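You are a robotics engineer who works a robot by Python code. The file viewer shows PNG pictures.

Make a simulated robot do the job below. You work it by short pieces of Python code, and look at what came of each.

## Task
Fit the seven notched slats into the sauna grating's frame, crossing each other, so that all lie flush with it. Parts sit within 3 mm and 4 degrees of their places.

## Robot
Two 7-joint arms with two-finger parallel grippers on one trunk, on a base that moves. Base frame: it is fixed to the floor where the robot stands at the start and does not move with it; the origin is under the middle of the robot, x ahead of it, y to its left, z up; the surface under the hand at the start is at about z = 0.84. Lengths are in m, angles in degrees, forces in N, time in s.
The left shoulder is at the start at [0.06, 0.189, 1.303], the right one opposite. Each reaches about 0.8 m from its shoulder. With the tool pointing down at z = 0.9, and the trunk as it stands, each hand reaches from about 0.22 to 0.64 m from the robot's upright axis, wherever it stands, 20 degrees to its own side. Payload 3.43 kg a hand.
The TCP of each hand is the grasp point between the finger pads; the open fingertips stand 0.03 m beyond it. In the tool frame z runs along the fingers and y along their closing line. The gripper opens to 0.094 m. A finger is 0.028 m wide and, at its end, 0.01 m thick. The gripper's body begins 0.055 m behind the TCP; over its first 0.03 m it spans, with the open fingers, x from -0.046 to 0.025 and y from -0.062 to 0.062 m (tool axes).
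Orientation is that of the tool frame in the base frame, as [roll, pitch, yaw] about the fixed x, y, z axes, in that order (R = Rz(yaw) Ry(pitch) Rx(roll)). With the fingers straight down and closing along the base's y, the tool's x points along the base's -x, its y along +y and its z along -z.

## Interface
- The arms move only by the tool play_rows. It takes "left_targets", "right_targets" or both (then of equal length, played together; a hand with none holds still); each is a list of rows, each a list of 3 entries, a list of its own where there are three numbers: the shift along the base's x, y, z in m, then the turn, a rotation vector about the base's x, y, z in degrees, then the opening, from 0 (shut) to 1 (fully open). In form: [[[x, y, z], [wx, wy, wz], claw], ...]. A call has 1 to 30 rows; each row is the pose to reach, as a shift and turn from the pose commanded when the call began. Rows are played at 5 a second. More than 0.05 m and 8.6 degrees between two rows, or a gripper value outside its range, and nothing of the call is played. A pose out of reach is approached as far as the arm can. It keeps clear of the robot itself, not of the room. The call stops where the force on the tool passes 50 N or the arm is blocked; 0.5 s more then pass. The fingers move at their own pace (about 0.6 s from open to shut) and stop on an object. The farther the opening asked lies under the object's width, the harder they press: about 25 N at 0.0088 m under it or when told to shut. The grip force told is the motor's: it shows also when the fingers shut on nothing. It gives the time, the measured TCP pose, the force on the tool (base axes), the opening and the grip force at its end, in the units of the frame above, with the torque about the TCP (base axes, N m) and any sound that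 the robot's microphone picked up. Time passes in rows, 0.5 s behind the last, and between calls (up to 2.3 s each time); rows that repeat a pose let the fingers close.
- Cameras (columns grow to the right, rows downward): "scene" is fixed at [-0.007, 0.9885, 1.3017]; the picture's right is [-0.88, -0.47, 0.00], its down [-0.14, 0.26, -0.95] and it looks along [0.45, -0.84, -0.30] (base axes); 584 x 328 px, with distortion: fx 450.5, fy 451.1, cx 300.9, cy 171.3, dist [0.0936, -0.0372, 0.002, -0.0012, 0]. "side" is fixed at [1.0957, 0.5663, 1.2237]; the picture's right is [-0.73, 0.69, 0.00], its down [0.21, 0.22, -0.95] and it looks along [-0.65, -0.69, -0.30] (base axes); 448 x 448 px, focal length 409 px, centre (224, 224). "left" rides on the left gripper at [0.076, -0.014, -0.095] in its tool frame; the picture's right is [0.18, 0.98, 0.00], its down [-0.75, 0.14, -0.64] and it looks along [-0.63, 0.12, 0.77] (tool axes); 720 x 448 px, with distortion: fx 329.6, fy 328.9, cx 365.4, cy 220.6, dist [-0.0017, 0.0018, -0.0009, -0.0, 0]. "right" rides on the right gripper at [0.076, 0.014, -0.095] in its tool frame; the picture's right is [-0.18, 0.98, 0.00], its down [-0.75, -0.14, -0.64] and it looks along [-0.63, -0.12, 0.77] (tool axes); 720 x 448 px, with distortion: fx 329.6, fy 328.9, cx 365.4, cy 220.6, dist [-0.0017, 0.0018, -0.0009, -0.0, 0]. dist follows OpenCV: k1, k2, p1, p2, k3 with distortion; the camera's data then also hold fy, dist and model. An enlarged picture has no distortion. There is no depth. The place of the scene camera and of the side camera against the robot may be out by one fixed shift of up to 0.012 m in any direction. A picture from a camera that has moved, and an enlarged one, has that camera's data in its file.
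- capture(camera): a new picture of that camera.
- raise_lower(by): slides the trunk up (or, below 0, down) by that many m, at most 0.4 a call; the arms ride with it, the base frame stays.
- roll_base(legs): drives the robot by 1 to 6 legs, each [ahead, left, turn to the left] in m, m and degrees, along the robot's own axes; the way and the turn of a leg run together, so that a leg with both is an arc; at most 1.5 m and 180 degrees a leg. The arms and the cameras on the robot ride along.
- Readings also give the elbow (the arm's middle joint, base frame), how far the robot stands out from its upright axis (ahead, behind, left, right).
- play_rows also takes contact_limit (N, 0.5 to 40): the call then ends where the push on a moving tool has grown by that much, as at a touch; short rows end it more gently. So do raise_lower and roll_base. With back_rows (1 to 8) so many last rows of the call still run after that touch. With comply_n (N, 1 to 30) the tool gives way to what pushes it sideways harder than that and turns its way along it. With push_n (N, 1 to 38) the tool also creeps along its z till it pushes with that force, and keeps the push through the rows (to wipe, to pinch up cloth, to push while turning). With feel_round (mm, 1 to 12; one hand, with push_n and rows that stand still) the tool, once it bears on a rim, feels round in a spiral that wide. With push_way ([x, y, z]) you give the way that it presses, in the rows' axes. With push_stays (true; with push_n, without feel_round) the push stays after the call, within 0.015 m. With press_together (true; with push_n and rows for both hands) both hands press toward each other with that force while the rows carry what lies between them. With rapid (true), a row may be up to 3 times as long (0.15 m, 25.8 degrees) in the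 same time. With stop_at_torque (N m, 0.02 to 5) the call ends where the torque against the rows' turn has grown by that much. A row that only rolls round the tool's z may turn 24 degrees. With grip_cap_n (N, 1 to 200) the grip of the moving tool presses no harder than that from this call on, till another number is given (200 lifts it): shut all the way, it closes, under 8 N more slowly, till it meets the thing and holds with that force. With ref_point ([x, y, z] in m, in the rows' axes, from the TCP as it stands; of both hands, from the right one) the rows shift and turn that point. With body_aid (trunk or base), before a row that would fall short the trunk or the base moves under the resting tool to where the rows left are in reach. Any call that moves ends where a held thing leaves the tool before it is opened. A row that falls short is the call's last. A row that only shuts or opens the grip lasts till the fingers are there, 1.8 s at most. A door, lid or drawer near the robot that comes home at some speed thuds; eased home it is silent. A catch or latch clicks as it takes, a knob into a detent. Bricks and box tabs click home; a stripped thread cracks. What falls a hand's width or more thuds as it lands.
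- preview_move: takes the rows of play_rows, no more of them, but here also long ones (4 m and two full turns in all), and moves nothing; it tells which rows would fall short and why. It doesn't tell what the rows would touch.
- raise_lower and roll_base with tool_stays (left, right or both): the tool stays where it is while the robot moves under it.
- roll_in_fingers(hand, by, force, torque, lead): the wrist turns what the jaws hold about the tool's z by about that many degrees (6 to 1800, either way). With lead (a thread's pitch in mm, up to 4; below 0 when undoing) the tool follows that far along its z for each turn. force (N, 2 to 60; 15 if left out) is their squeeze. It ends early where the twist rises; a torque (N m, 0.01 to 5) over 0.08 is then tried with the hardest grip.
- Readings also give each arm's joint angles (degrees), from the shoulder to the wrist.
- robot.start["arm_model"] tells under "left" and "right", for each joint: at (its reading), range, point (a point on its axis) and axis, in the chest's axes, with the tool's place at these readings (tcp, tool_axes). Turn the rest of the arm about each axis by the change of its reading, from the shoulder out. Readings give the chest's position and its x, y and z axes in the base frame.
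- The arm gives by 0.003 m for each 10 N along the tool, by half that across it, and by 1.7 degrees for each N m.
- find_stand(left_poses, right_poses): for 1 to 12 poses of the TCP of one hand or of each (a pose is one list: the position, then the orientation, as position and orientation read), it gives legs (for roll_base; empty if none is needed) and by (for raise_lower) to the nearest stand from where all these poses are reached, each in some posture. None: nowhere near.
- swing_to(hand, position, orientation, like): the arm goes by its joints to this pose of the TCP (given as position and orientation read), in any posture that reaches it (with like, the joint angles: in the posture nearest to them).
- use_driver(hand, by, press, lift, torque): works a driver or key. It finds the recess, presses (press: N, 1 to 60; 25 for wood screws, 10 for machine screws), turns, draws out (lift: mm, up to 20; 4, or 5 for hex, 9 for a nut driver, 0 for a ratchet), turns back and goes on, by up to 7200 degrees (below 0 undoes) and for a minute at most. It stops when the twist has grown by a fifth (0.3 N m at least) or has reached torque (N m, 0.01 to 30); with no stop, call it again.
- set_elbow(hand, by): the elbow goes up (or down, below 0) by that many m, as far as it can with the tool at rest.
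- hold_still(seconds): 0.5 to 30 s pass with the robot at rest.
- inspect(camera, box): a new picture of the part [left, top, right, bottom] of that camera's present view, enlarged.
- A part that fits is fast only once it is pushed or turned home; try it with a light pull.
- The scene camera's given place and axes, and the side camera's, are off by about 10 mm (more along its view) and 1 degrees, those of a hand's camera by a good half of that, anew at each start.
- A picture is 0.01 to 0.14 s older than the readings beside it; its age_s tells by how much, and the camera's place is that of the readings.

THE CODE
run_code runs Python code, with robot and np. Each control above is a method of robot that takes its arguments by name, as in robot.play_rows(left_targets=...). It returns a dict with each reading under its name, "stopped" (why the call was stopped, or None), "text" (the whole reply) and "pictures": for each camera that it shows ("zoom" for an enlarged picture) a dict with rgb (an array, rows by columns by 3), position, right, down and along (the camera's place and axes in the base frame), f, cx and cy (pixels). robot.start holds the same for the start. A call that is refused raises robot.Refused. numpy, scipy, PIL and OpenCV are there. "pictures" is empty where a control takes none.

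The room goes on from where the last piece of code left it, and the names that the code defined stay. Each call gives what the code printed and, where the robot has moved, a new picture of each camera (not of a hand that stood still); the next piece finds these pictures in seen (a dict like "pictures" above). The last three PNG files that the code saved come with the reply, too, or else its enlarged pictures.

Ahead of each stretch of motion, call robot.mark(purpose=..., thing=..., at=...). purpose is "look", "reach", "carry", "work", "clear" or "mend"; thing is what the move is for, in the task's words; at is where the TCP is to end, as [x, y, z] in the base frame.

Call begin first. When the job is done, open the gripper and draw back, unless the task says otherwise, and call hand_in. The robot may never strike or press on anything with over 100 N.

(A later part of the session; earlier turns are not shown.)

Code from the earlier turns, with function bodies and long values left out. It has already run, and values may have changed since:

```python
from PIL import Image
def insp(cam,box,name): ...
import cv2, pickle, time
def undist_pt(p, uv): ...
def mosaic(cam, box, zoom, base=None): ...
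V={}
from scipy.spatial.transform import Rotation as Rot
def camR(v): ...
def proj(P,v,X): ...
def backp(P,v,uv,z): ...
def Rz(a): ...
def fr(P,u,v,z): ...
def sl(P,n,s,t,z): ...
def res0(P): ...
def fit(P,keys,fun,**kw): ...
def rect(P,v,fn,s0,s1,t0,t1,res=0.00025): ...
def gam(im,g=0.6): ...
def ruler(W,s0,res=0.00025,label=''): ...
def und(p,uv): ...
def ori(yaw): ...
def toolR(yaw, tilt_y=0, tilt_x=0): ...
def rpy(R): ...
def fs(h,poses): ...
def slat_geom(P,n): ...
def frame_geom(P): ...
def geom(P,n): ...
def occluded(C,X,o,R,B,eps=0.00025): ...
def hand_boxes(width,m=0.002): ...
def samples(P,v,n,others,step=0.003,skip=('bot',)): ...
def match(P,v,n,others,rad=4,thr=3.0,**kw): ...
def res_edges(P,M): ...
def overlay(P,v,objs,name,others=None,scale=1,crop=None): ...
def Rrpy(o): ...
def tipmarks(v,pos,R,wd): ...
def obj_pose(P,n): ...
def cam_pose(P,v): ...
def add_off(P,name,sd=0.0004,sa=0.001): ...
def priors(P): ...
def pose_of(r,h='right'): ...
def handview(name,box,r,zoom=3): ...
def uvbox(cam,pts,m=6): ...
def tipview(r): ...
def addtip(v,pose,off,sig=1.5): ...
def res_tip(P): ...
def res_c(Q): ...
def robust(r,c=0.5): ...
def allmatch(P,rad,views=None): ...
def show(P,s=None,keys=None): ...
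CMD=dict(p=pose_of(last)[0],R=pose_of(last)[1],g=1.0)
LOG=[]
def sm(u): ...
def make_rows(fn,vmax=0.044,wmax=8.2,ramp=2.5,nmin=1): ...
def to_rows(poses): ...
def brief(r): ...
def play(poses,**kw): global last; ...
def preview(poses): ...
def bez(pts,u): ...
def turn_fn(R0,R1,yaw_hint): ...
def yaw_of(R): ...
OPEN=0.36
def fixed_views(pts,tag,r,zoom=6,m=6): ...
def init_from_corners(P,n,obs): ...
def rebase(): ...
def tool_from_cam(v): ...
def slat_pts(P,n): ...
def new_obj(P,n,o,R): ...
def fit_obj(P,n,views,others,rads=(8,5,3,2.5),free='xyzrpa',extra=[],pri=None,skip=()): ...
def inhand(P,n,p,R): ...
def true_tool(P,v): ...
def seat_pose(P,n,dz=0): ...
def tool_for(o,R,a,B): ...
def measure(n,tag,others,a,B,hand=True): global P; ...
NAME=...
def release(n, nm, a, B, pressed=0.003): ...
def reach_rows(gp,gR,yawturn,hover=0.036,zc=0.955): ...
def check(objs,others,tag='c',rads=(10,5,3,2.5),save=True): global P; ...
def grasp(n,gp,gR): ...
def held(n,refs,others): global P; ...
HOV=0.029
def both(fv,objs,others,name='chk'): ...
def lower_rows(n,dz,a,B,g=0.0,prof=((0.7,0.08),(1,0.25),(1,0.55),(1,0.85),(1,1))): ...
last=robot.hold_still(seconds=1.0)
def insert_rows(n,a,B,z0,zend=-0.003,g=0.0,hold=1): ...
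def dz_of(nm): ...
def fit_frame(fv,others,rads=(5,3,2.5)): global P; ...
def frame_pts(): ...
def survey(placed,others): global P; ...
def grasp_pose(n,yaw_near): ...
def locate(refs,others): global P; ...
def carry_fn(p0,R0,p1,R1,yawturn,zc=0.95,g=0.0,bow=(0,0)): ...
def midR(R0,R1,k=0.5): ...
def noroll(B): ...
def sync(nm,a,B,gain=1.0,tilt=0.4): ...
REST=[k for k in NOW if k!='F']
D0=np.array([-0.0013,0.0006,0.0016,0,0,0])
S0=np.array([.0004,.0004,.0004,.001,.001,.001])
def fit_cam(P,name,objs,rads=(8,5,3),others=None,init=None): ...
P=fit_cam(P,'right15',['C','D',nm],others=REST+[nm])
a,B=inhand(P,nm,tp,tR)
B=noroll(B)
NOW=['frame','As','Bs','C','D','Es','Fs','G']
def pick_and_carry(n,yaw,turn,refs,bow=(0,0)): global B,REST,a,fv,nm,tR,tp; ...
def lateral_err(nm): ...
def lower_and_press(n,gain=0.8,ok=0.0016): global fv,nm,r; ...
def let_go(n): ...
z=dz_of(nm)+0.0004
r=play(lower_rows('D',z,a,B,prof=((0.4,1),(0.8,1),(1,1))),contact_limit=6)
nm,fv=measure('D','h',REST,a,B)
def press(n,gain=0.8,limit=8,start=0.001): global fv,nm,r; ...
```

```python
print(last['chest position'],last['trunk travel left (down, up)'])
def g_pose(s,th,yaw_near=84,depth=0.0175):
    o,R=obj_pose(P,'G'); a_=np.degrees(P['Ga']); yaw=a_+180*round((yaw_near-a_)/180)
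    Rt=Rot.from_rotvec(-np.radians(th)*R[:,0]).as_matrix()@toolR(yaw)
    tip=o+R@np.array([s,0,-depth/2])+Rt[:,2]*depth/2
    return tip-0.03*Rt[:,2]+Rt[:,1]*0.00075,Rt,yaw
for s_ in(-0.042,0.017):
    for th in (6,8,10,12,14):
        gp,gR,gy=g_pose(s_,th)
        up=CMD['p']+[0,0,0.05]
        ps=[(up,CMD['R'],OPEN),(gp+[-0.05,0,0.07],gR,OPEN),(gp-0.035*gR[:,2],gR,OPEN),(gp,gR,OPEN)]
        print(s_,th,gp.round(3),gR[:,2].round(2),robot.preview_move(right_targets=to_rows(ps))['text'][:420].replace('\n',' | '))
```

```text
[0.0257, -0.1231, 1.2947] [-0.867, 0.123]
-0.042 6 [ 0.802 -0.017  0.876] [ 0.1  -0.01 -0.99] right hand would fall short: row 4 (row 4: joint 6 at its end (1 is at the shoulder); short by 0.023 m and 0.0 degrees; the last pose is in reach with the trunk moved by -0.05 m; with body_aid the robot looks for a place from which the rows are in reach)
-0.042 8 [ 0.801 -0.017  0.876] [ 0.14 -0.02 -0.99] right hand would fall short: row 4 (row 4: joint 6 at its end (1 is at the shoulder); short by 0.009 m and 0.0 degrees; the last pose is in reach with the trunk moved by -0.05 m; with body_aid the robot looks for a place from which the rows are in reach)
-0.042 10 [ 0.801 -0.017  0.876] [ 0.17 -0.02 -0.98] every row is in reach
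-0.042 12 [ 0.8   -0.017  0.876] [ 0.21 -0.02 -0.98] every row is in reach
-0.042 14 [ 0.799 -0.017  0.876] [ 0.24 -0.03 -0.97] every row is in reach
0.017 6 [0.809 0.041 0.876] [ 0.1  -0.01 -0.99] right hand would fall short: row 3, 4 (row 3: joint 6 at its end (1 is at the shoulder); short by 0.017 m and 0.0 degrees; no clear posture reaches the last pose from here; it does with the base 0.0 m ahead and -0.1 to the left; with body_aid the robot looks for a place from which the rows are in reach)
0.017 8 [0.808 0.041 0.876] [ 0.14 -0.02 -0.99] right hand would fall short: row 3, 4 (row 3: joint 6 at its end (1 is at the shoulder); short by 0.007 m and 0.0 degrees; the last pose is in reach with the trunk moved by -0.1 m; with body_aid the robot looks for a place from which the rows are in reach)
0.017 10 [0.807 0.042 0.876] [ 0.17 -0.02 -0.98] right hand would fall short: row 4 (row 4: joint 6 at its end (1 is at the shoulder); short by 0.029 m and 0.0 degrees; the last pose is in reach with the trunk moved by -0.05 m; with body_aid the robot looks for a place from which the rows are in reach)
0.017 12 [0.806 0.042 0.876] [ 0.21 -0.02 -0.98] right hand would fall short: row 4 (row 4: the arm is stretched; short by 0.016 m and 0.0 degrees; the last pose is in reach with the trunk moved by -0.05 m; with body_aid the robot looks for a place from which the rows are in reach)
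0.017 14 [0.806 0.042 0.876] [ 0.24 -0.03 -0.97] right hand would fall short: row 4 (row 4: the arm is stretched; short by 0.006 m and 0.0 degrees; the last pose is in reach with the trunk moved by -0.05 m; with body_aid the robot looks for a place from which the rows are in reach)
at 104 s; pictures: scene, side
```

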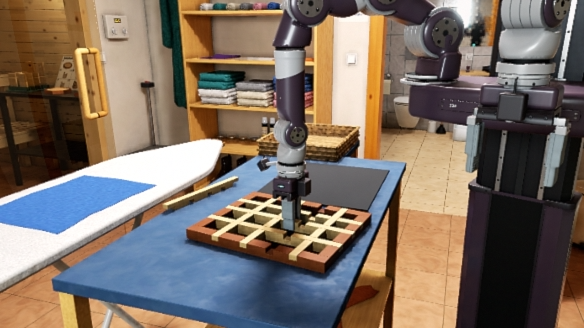

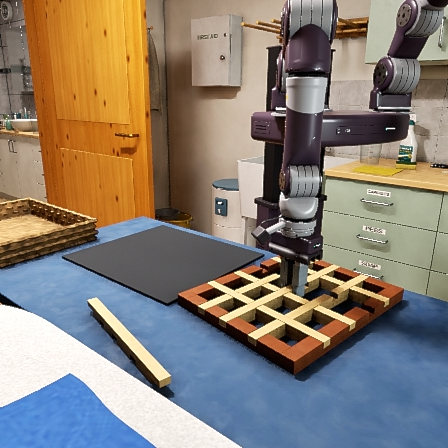

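```python
let_go('D')
gp,gR,gy=g_pose(-0.042,6)
robot.mark(purpose='reach',thing=NAME['G'],at=[float(x) for x in gp])
before=pose_of(last)
last=robot.raise_lower(by=-0.07,tool_stays='right'); LOG.append(last); brief(last); print(last['chest position'],((pose_of(last)[0]-before[0])*1000).round(1))
survey('EBAFCD',NOW)
check(['G'],NOW)
for th in (3,4,5,6,7):
    gp,gR,gy=g_pose(-0.042,th)
    ps=[(gp+[-0.05,0,0.07],gR,OPEN),(gp-0.036*gR[:,2],gR,OPEN),(gp,gR,OPEN)]
    print(th,gp.round(3),robot.preview_move(right_targets=to_rows(ps))['text'][:300].replace('\n',' | '))
```

```text
t 105.8 stopped None pos [0.4777, 0.1116, 0.9146] ori [179.9, -0.1, -0.2] F [-1.1, 0.3, -0.2] T [-0.01, -0.02, 0.0] w 0.0341 grip 0.1 q [39.8, 56.3, 18.6, 104.6, -14.6, 0.4, -125.6]
    ["right joints allow a turn about the tool's z of: [360.0, -190.0]"]
    meas-cmd mm [-0.1  3.7 -1.5] deg [-0.1  -0.21  0.18]
t 108.7 stopped None pos [0.4783, 0.112, 0.9152] ori [179.8, 0.0, -0.2] F [-0.4, -1.1, 0.5] T [0.01, 0.0, -0.01] w 0.0341 grip 0.0 q [39.7, 59.5, 2.9, 116.8, -9.9, 0.8, -130.2]
    ['right hand out of reach, approached as far as the arm can: row 1']
    meas-cmd mm [ 0.5  4.1 -0.9] deg [-0.2  -0.11  0.18]
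[0.0268, -0.1223, 1.2686] [0.6 0.4 0.6]
frame [721, 743] mad 0.23 moved [ 0.07 -0.01  0.  ] at [ 0.4934  0.1227 -0.428 ]
E ends - seat mm [[0.1, 0.4, -0.1], [-0.1, 0.4, 0.0]] Es [82, 137] mad 0.20 out 0.01
B ends - seat mm [[-0.0, 0.3, 0.0], [-0.0, 0.0, -0.1]] Bs [149, 146] mad 0.14 out 0.00
A ends - seat mm [[-0.2, 0.3, 0.1], [-0.0, 0.3, -0.1]] As [132, 102] mad 0.15 out 0.00
F ends - seat mm [[0.0, 0.0, -0.0], [0.0, 0.4, 0.0]] Fs [233, 215] mad 0.19 out 0.00
C ends - seat mm [[-0.0, 0.5, -0.0], [-0.2, 0.5, -0.0]] Cs [124, 148] mad 0.20 out 0.00
D ends - seat mm [[-0.5, 0.4, -0.0], [-0.5, -0.0, -0.0]] Ds [238, 200] mad 0.18 out 0.00
G [359, 359] mad 0.28 out 0.01
Gx 809.6±0.0 | Gy 24.1±0.1 | Ga 1462.3±0.2
    G moved mm [-0.01 -0.    0.  ] deg -0.00
3 [ 0.803 -0.017  0.876] right hand would fall short: row 2, 3 (row 2: joint 6 at its end (1 is at the shoulder); short by 0.009 m and 0.0 degrees; no clear posture reaches the last pose from here; it does with the base 0.0 m ahead and -0.1 to the left; it does with the tool turned by [-3.0, -30.0, 0.0] degrees about the ba
4 [ 0.803 -0.017  0.876] right hand would fall short: row 3 (row 3: joint 6 at its end (1 is at the shoulder); short by 0.037 m and 0.0 degrees; no clear posture reaches the last pose from here; it does with the base 0.0 m ahead and -0.1 to the left; it does with the tool turned by [-3.0, -30.0, 0.0] degrees about the base 
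5 [ 0.803 -0.017  0.876] right hand would fall short: row 3 (row 3: joint 6 at its end (1 is at the shoulder); short by 0.013 m and 0.0 degrees; the last pose is in reach with the trunk moved by -0.05 m; with body_aid the robot looks for a place from which the rows are in reach)
6 [ 0.802 -0.017  0.876] every row is in reach
7 [ 0.802 -0.017  0.876] every row is in reach
at 109 s; pictures: scene, right, left, side, chk.png
```

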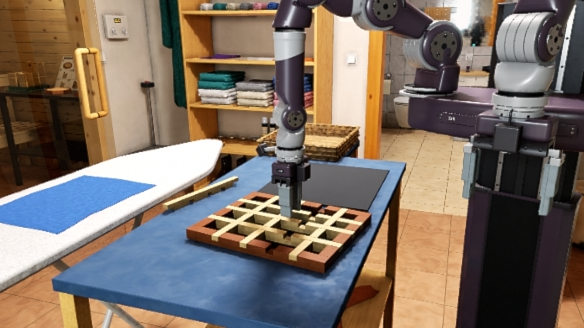

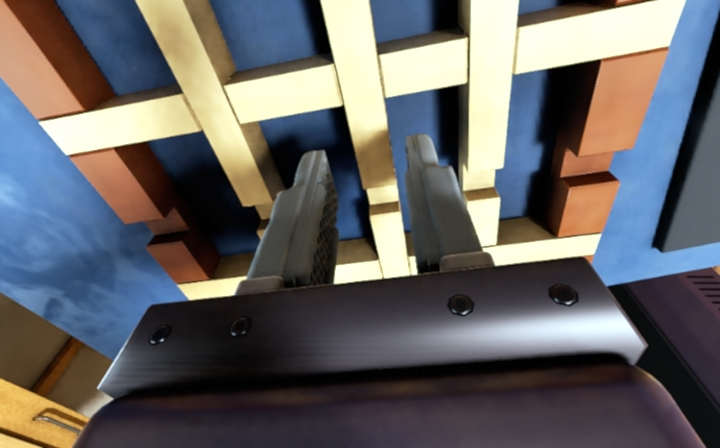

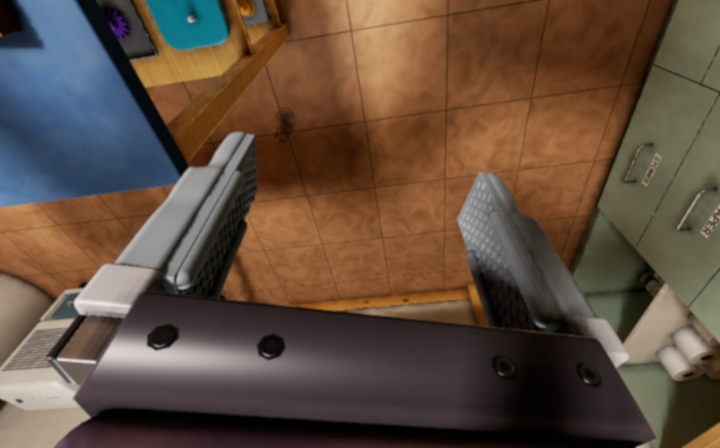

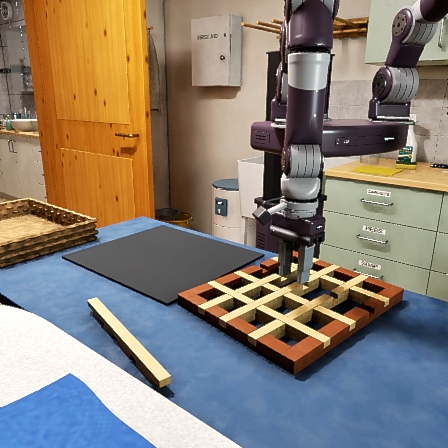

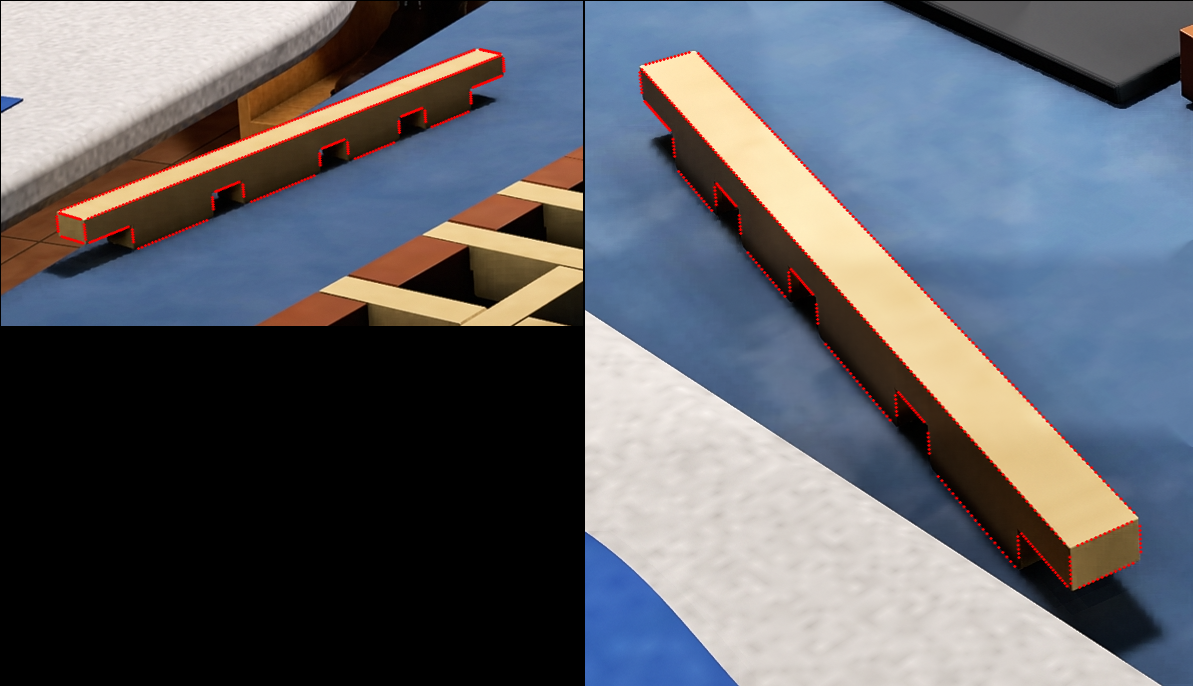

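```python
TH=7.5
gp,gR,gy=g_pose(-0.042,TH,depth=0.0158); print(gp,gy,yaw_of(CMD['R']))
hov=gp-0.036*gR[:,2]; p0=CMD['p'].copy(); tf=turn_fn(CMD['R'],gR,gy-179.6)
poses=make_rows(lambda u:(bez([p0,p0+[0.05,-0.02,0.045],hov+[-0.05,0.015,0.045],hov],u),tf(np.clip(u/0.95,0,1)),OPEN),vmax=0.035,ramp=3)
pv=robot.preview_move(right_targets=to_rows(poses+[(gp,gR,OPEN)]))['text']; print(len(poses),pv)
if 'every row is in reach' in pv:
    robot.mark(purpose='reach',thing=NAME['G'],at=[float(x) for x in gp])
    play(poses); print(last['chest position'])
    check(['G'],NOW)
    tp,tR,v=locate(['G','frame'],NOW)
```

```text
[ 0.80149177 -0.01724056  0.87778488] 83.78267910925649 179.6153863373649
16 every row is in reach
t 112.3 stopped None pos [0.8, -0.0135, 0.9121] ori [-172.8, -0.5, -95.9] F [0.0, -0.2, 0.4] T [-0.03, 0.02, -0.02] w 0.0341 grip 0.0 q [70.0, 92.6, -11.8, 46.3, -3.1, 46.0, -72.7]
    ["right joints allow a turn about the tool's z of: [240.0, -100.0]"]
    meas-cmd mm [ 3.2  3.2 -1.4] deg [-0.47  0.35  0.32]
[0.0269, -0.1239, 1.2676]
G [344, 306] mad 0.30 out 0.02
Gx 809.6±0.0 | Gy 24.1±0.1 | Ga 1462.2±0.2
    G moved mm [-0.02  0.01  0.  ] deg -0.00
right20 74 mad 2.06
oright20_d0 -1.9±0.2 | oright20_d1 1.4±0.2 | oright20_d2 1.6±0.3 | oright20_a0 0.7±0.9 | oright20_a1 1.0±0.9 | oright20_a2 0.4±0.8
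true [ 0.7973 -0.0112  0.9121] true-cmd [ 0.5  5.5 -1.4] [-0.25  0.33  0.3 ]
at 112 s; pictures: scene, right, side, chk.png
```

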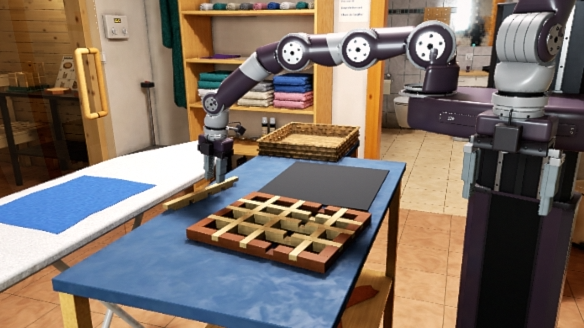

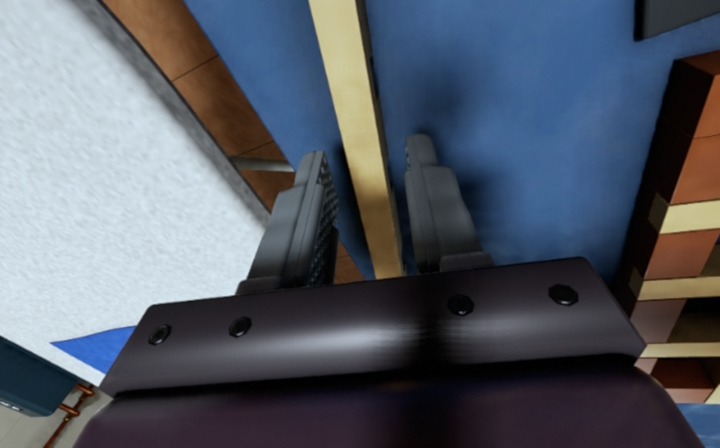

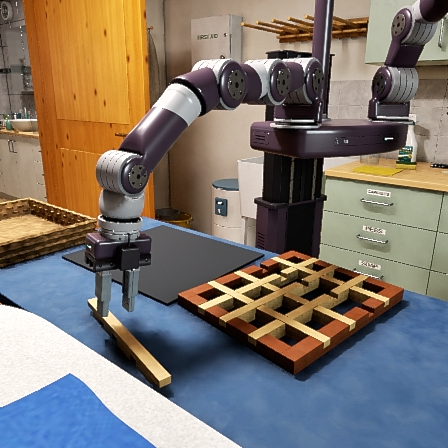

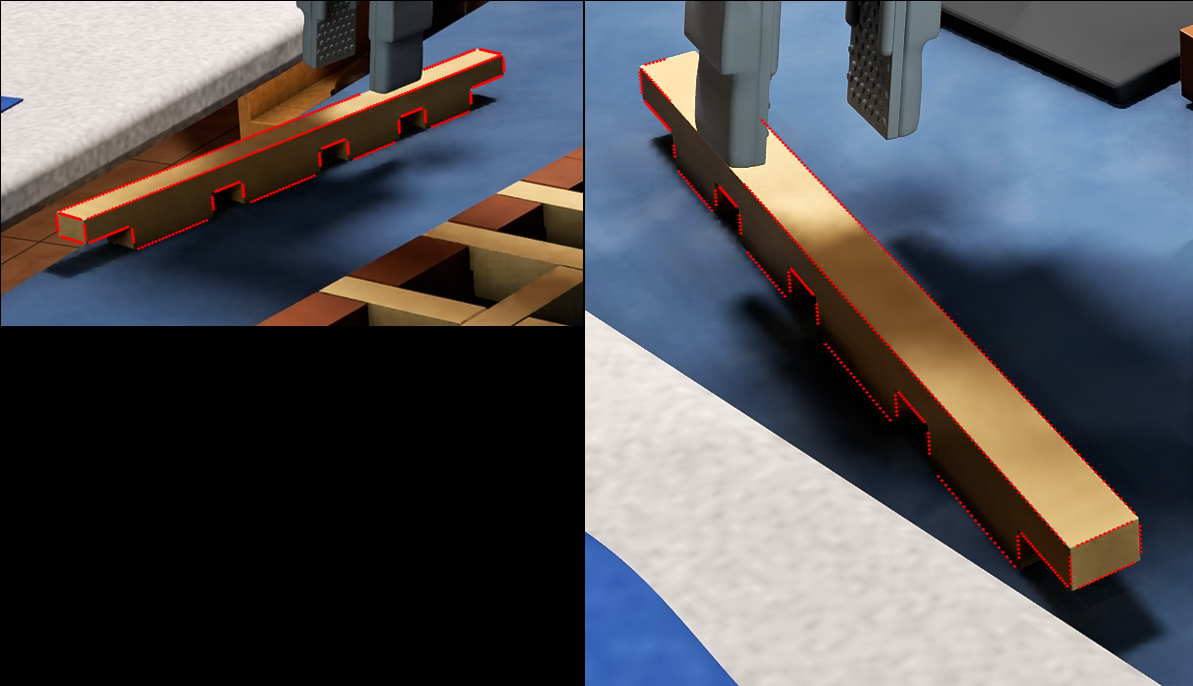

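```python
tv=tipview(last)
def tipmarks2(v,pos,R,wd,sc=2):
    im=cv2.resize(v['rgb'],None,fx=sc,fy=sc,interpolation=cv2.INTER_CUBIC)
    for sy in(-1,1):
        q=[proj(P,v,pos+R@np.array([sx*.0135,sy*(wd/2+k)-0.00075,0.03]))[0]*sc for sx,k in((-1,0),(1,0),(1,.0095),(-1,.0095))]
        cv2.polylines(im,[np.int32(q)],True,(255,0,0),1,cv2.LINE_AA)
    return im
ims=[tipmarks2(tv[c],tp,tR,last['right_width'])[:520,:640] for c in tv]
W=Image.new('RGB',(1280,520)); W.paste(Image.fromarray(ims[0]),(0,0)); W.paste(Image.fromarray(ims[1]),(640,0)); W.save('tips.png')
overlay(P,v,['G','frame'],'ov1',others=NOW)
```

```text
at 112 s; pictures: tips.png, ov1.png
```

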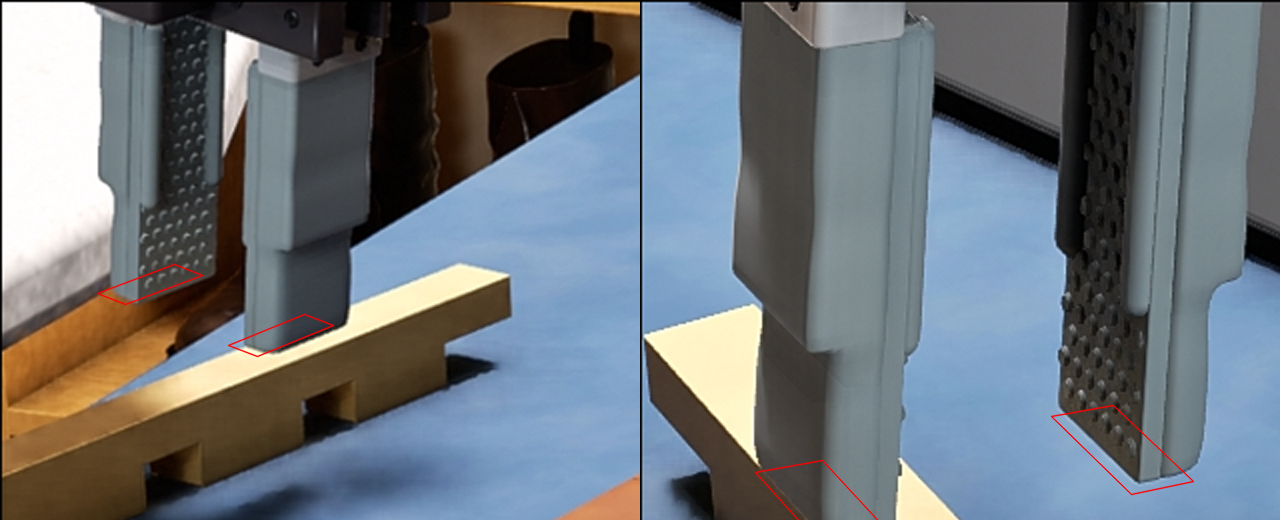

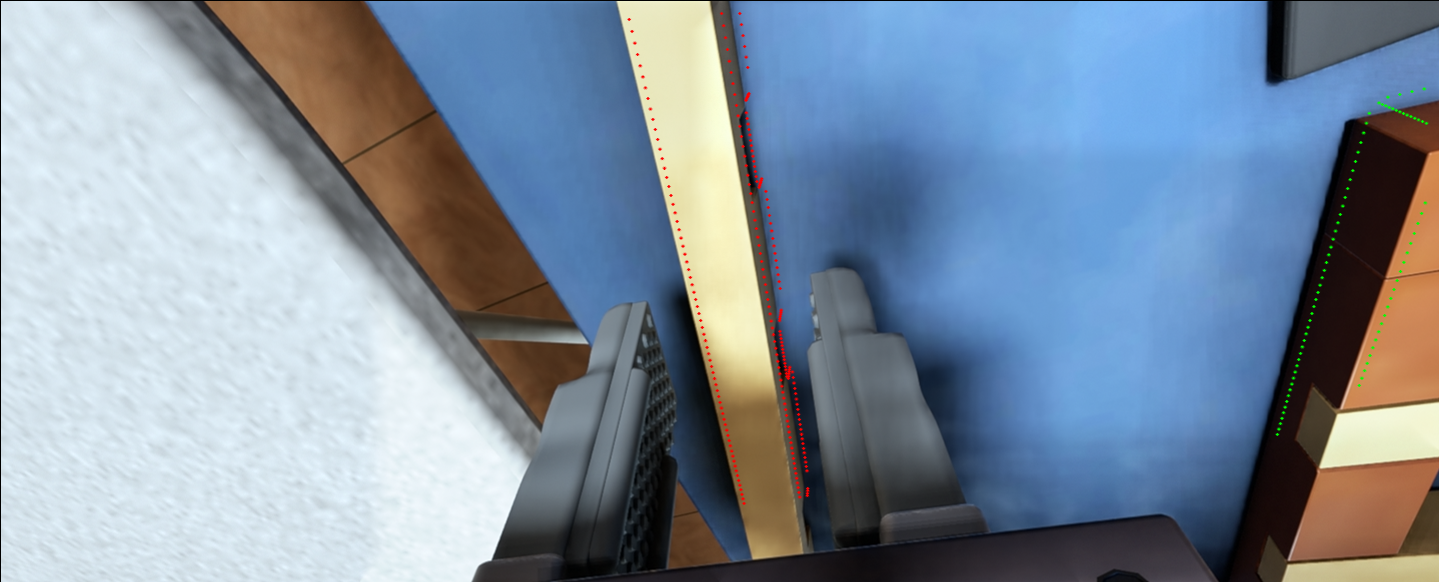

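```python
def fit_cam(P,name,objs,rads=(8,5,3),others=None,init=None,ps=1.0):
    v=V[name]
    if 'off' not in v: add_off(P,name,0.0007,0.0012)
    ks=['o%s_d%d'%(name,i) for i in range(3)]+['o%s_a%d'%(name,i) for i in range(3)]
    I=D0 if init is None else np.array(init)
    P=dict(P); P.update(zip(ks,I))
    for rad in rads:
        M=[m for n in objs for m in [match(P,v,n,others or objs,rad=rad,skip=())] if m and len(m['idx'])]
        P,s=fit(P,ks,lambda Q:np.concatenate([robust(res_edges(Q,M),max(.5,rad/5)),(np.array([Q[k] for k in ks])-I)/S0/ps]),max_nfev=10)
    r=res_edges(P,M); print(name,len(r),'mad %.2f'%(1.48*np.median(np.abs(r)))); show(P,s,ks); return P
P=fit_cam(P,'right20',['G','frame','Bs','Ds'],rads=(12,8,5,3),others=NOW,init=[-0.0036,-0.002,0.002,0,0,0],ps=2)
tp,tR=true_tool(P,v); print('true',tp.round(4),'true-cmd',((tp-CMD['p'])*1000).round(1),Rot.from_matrix(tR@CMD['R'].T).as_rotvec(degrees=True).round(2))
ims=[tipmarks2(tv[c],tp,tR,last['right_width'])[:620,:640] for c in tv]
W=Image.new('RGB',(1280,620)); W.paste(Image.fromarray(ims[0]),(0,0)); W.paste(Image.fromarray(ims[1]),(640,0)); W.save('tips.png')
overlay(P,v,['G','frame','Bs','Ds'],'ov1',others=NOW)
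```

```text
right20 238 mad 0.28
oright20_d0 -4.4±0.2 | oright20_d1 -1.4±0.2 | oright20_d2 2.1±0.1 | oright20_a0 -2.0±1.1 | oright20_a1 -0.8±1.3 | oright20_a2 0.3±0.5
true [ 0.795  -0.0143  0.9125] true-cmd [-1.8  2.4 -1. ] [-0.4   0.23  0.3 ]
at 112 s; pictures: tips.png, ov1.png
```

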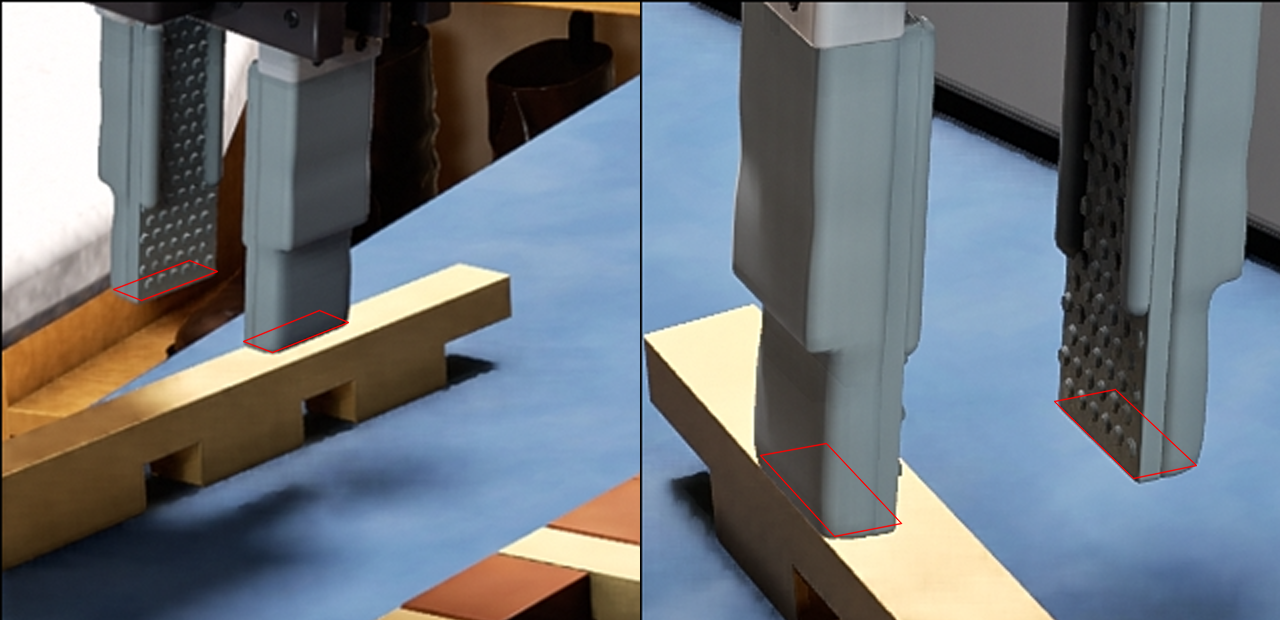

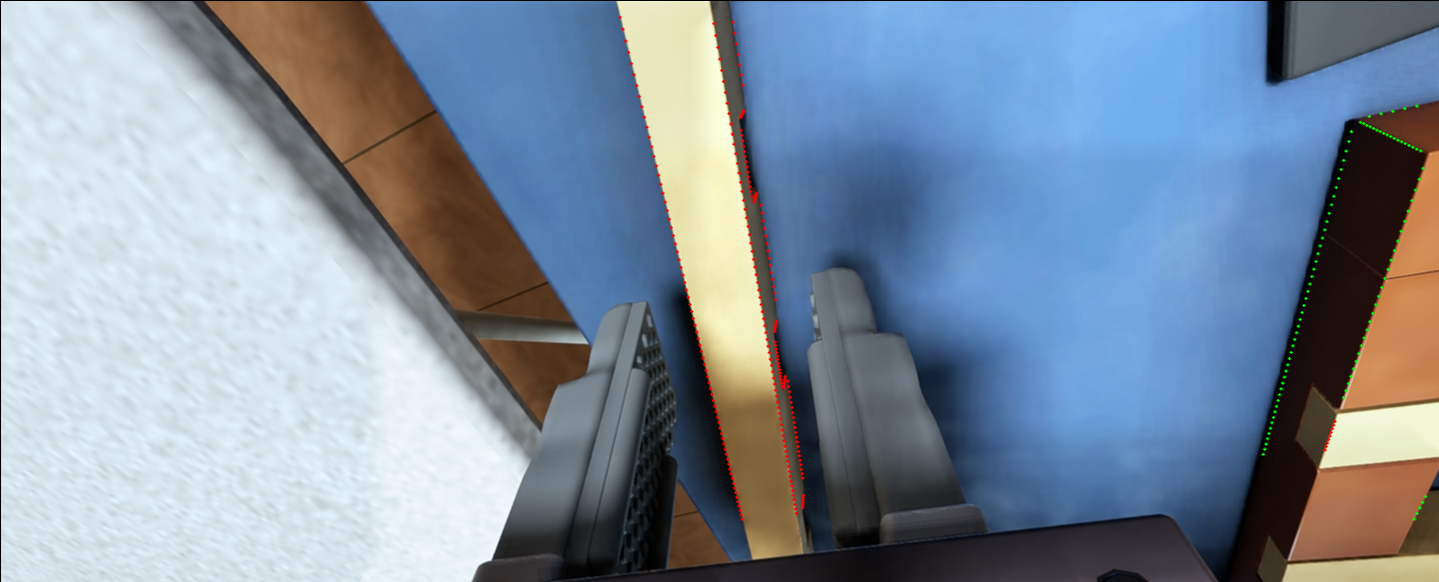

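```python
err=0.7*(tp-CMD['p']); hov=CMD['p'].copy(); CMD.update(p=hov+err)
poses=[(hov+(gp-hov)*z+err*(1-e),gR,OPEN) for e,z in[(0.6,0.15),(1,0.42),(1,0.72),(1,0.92),(1,1)]]+[(gp,gR,0.0)]*2
pv=robot.preview_move(right_targets=to_rows(poses))['text']; print(pv); assert 'every row is in reach' in pv
r=play(poses)
REST=[k for k in NOW if k!='G']
v=handview('right21',[0,0,720,290],last,zoom=2); v['hands']=[(*tool_from_cam(v),last['right_width'])]
nm='Gg'; new_obj(P,nm,*obj_pose(P,'G'))
fv=fixed_views(slat_pts(P,nm),'g',last,m=8)
P=fit_obj(P,nm,fv,REST,rads=(14,10,7,5,3,2.5))
P=fit_cam(P,'right21',[nm,'frame','Bs','Ds'],rads=(12,8,5,3),others=REST+[nm],init=[-0.004,-0.0014,0.002,0,0,0],ps=2)
tp,tR=true_tool(P,v); print('true',tp.round(4),'true-cmd',((tp-CMD['p'])*1000).round(1),Rot.from_matrix(tR@CMD['R'].T).as_rotvec(degrees=True).round(2))
a,B=inhand(P,nm,tp,tR); print('in hand',(a*1000).round(2),B.round(4).tolist())
both(fv,[nm],REST+[nm]); overlay(P,v,[nm,'frame'],'ov1',others=REST+[nm],scale=0.8)
```

```text
every row is in reach
t 114.9 stopped None pos [0.8033, -0.0141, 0.8778] ori [-172.8, -0.4, -95.9] F [-0.1, 1.0, -0.4] T [-0.06, -0.02, 0.03] w 0.0171 grip 24.5 q [70.2, 104.0, -13.2, 30.4, -2.9, 52.0, -73.4]
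    ["right joints allow a turn about the tool's z of: [240.0, -90.0]"]
    meas-cmd mm [1.8 3.1 0. ] deg [-0.37  0.34  0.32]
Gg [298, 246] mad 0.26 out 0.04
Ggx 806.9±0.0 | Ggy 24.6±0.1 | Ggz 864.9±0.0 | Ggr -140.1±2.2 | Ggp -0.2±0.3 | Gga 1466.8±0.3
right21 83 mad 1.04
oright21_d0 -2.4±0.3 | oright21_d1 -0.4±0.7 | oright21_d2 3.6±0.2 | oright21_a0 1.3±1.8 | oright21_a1 1.5±1.7 | oright21_a2 -1.5±1.1
true [ 0.7997 -0.016   0.881 ] true-cmd [-1.8  1.2  3.2] [-0.41  0.37  0.36]
in hand [-41.24  -1.07  16.07] [[-1.0, -0.0028, 0.0076], [-0.0027, 0.9999, 0.015], [-0.0076, 0.015, -0.9999]]
at 115 s; pictures: scene, right, side, chk.png, ov1.png
```

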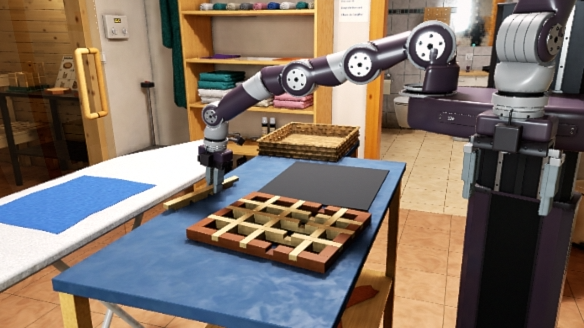

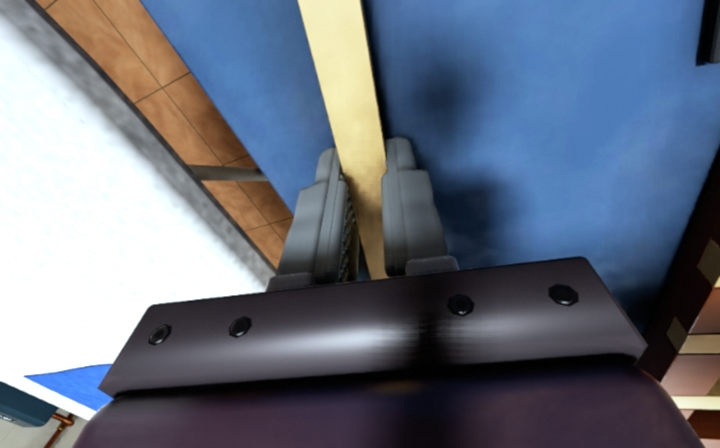

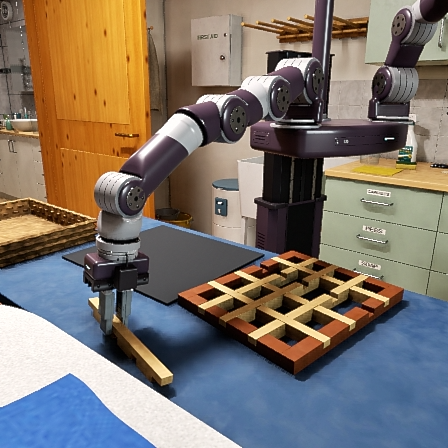

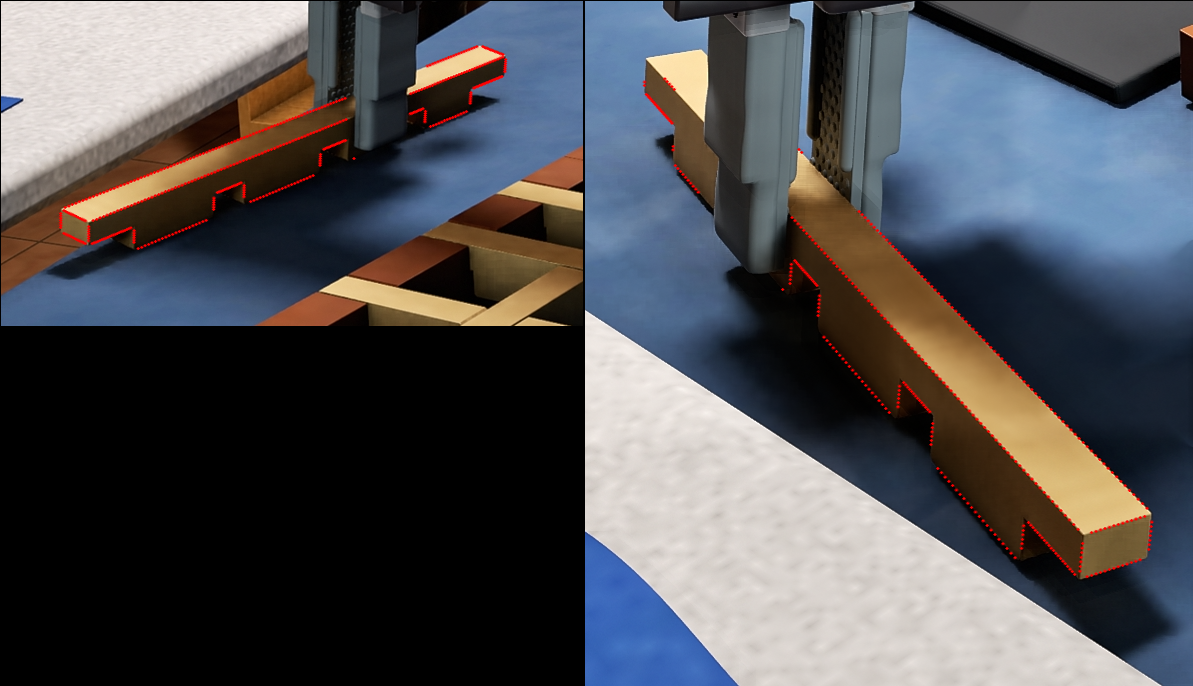

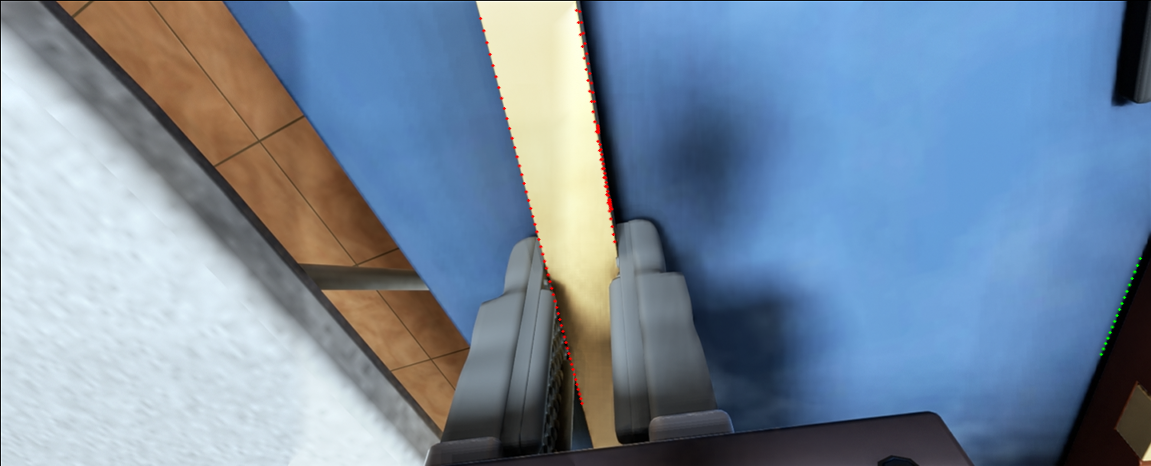

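```python
a=np.array([a[0]-0.0003,-0.00085,0.0150]); B=noroll(B)
tp2,tR2=tool_for(*obj_pose(P,nm),a,B); print(tp2,Rot.from_matrix(tR2@gR.T).as_rotvec(degrees=True))
ht,hR=tool_for(*seat_pose(P,'G',HOV),a,B); print(ht,yaw_of(hR),rpy(hR))
CMD.update(p=(tp2+gp)/2,R=midR(gR,tR))
poses=make_rows(carry_fn(CMD['p'],CMD['R'],ht,hR,5.5,zc=0.945),ramp=2)
pv=robot.preview_move(right_targets=to_rows(poses))['text']; print(len(poses),pv); assert 'every row is in reach' in pv
robot.mark(purpose='carry',thing=NAME['G'],at=[float(x) for x in ht-[0,0,HOV]])
play(poses)
nm,fv=measure('G','h',REST,a,B)
fit_frame(fv,REST+[nm])
both(fv,['frame',nm],REST+[nm])
```

```text
[ 0.79976822 -0.01632278  0.87993567] [-0.49670204 -0.47763863  0.35293592]
[0.44465785 0.08166683 0.91115059] 89.72382289868628 [179.9988438770159, -0.43620009783163344, -90.27617710131373]
15 every row is in reach
t 118.8 stopped None pos [0.4453, 0.0856, 0.9105] ori [-179.9, -0.5, -90.2] F [-0.1, -0.2, 0.1] T [-0.04, -0.01, 0.0] w 0.017 grip 24.7 q [39.4, 34.5, 47.4, 97.2, -23.4, 1.2, -26.4]
    ["right joints allow a turn about the tool's z of: [220.0, -280.0]"]
    meas-cmd mm [ 0.6  3.9 -0.7] deg [-0.06 -0.1   0.08]
Gh [270, 312] mad 0.26 out 0.03
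Ghx 445.4±0.0 | Ghy 125.1±0.1 | Ghz 897.9±0.0 | Ghr -5.6±2.4 | Ghp 2.1±0.2 | Gha 1564.7±0.3
slat - seat mm [-0.3   2.04 31.06] deg [-0.12 -0.32  0.08]
   end [ 0.44 -0.02] [-0.1   2.04 31.35]
   end [0.45 0.26] [-0.49  2.04 30.77]
frame [205, 162] mad 0.24 moved [-0.05  0.04  0.01] at [ 0.4934  0.1228 -0.418 ]
at 119 s; pictures: scene, right, side, chk.png
```

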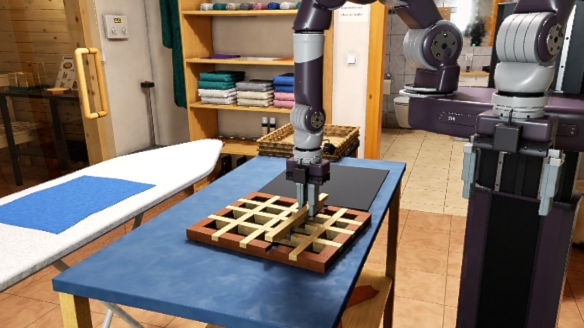

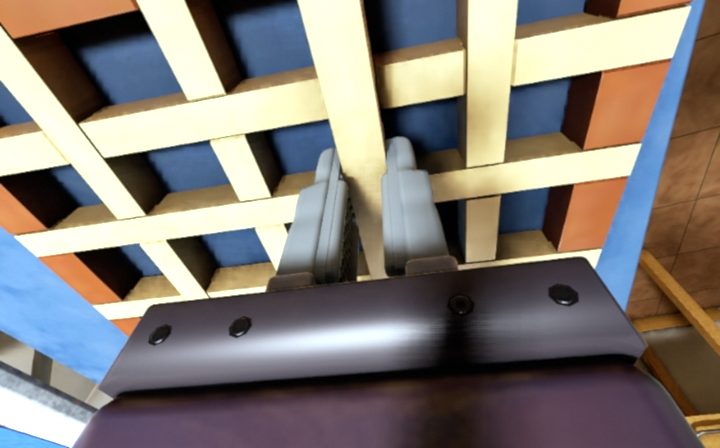

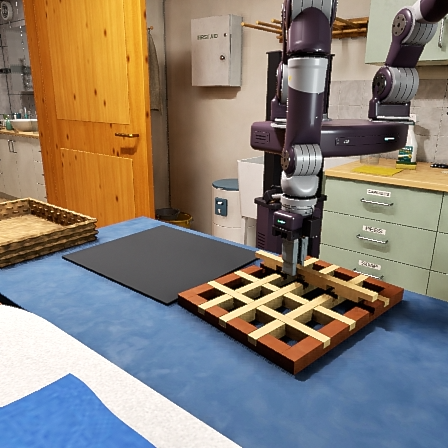

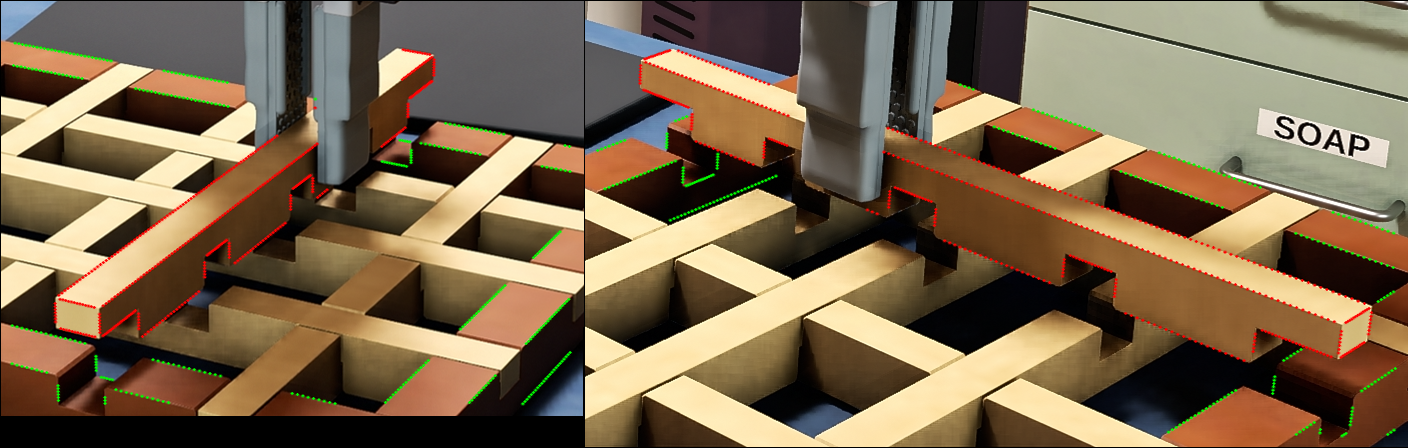

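```python
sync(nm,a,B,0.7,0)
r=play(lower_rows('G',0.0155,a,B,prof=((0.5,0.05),(0.9,0.16),(1,0.36),(1,0.65),(1,0.9),(1,1))),contact_limit=6)
nm,fv=measure('G','h',REST,a,B)
fit_frame(fv,REST+[nm])
both(fv,[nm],REST+[nm])
```

```text
t 120.4 stopped None pos [0.4463, 0.0834, 0.8938] ori [-179.9, -0.5, -90.2] F [-0.8, -0.6, -0.6] T [-0.01, 0.01, 0.01] w 0.017 grip 24.7 q [39.9, 35.1, 52.3, 91.7, -24.2, 1.2, -26.0]
    ["right joints allow a turn about the tool's z of: [220.0, -280.0]"]
    meas-cmd mm [ 1.7  1.7 -3.9] deg [-0.06 -0.1   0.07]
Gh [246, 294] mad 0.24 out 0.01
Ghx 447.1±0.0 | Ghy 123.3±0.1 | Ghz 881.9±0.0 | Ghr -5.0±2.5 | Ghp 2.3±0.2 | Gha 1564.6±0.3
slat - seat mm [ 1.47  0.23 15.1 ] deg [-0.14 -0.28  0.06]
   end [ 0.44 -0.02] [ 1.63  0.22 15.43]
   end [0.45 0.26] [ 1.32  0.23 14.77]
frame [229, 165] mad 0.25 moved [ 0.02 -0.01  0.01] at [ 0.4934  0.1228 -0.4128]
at 120 s; pictures: scene, right, side, chk.png
```

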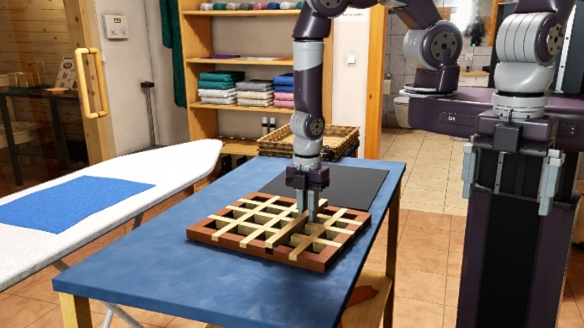

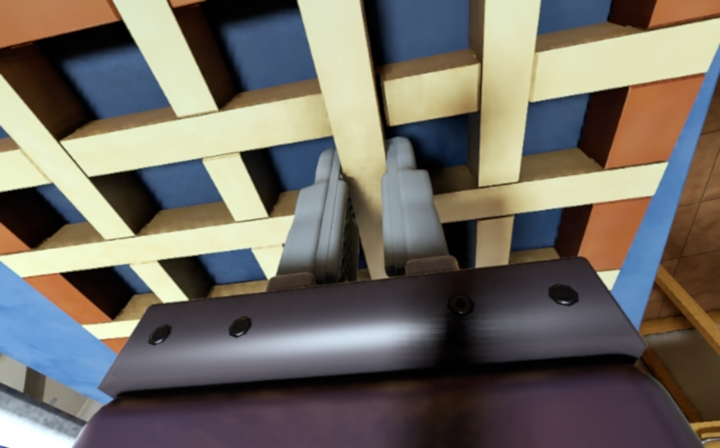

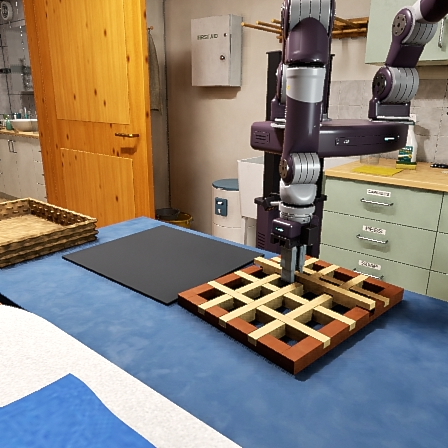

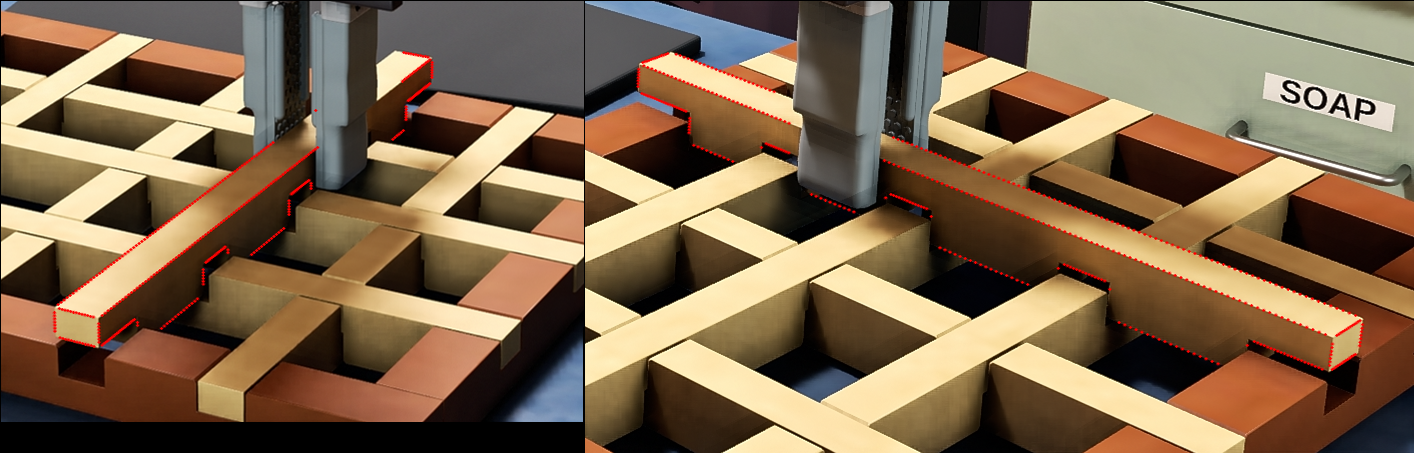

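```python
sync(nm,a,B,0.7,0)
r=play(lower_rows('G',0.0130,a,B,prof=((0.45,0.2),(0.85,0.6),(1,1))),contact_limit=6)
nm,fv=measure('G','h',REST,a,B)
if lateral_err(nm)<0.0011 and not r['stopped']:
    press('G',0.3,limit=12,start=0.001)
else: both(fv,[nm],REST+[nm])
```

```text
t 121.4 stopped None pos [0.4471, 0.0833, 0.8913] ori [-179.8, -0.5, -90.1] F [-0.1, 3.5, 0.2] T [0.01, 0.01, -0.01] w 0.017 grip 24.9 q [40.1, 34.8, 53.8, 90.5, -24.6, 1.0, -25.9]
    ["right joints allow a turn about the tool's z of: [220.0, -280.0]"]
    meas-cmd mm [ 2.5  1.6 -3.9] deg [-0.06 -0.2   0.16]
Gh [227, 279] mad 0.24 out 0.01
Ghx 446.4±0.0 | Ghy 122.7±0.1 | Ghz 879.1±0.0 | Ghr -5.3±2.7 | Ghp 1.1±0.3 | Gha 1566.4±0.4
slat - seat mm [ 0.74 -0.44 12.25] deg [-0.07 -0.3   0.16]
   end [ 0.44 -0.02] [ 1.12 -0.44 12.41]
   end [0.45 0.26] [ 0.35 -0.44 12.1 ]
at 121 s; pictures: scene, right, side, chk.png
```

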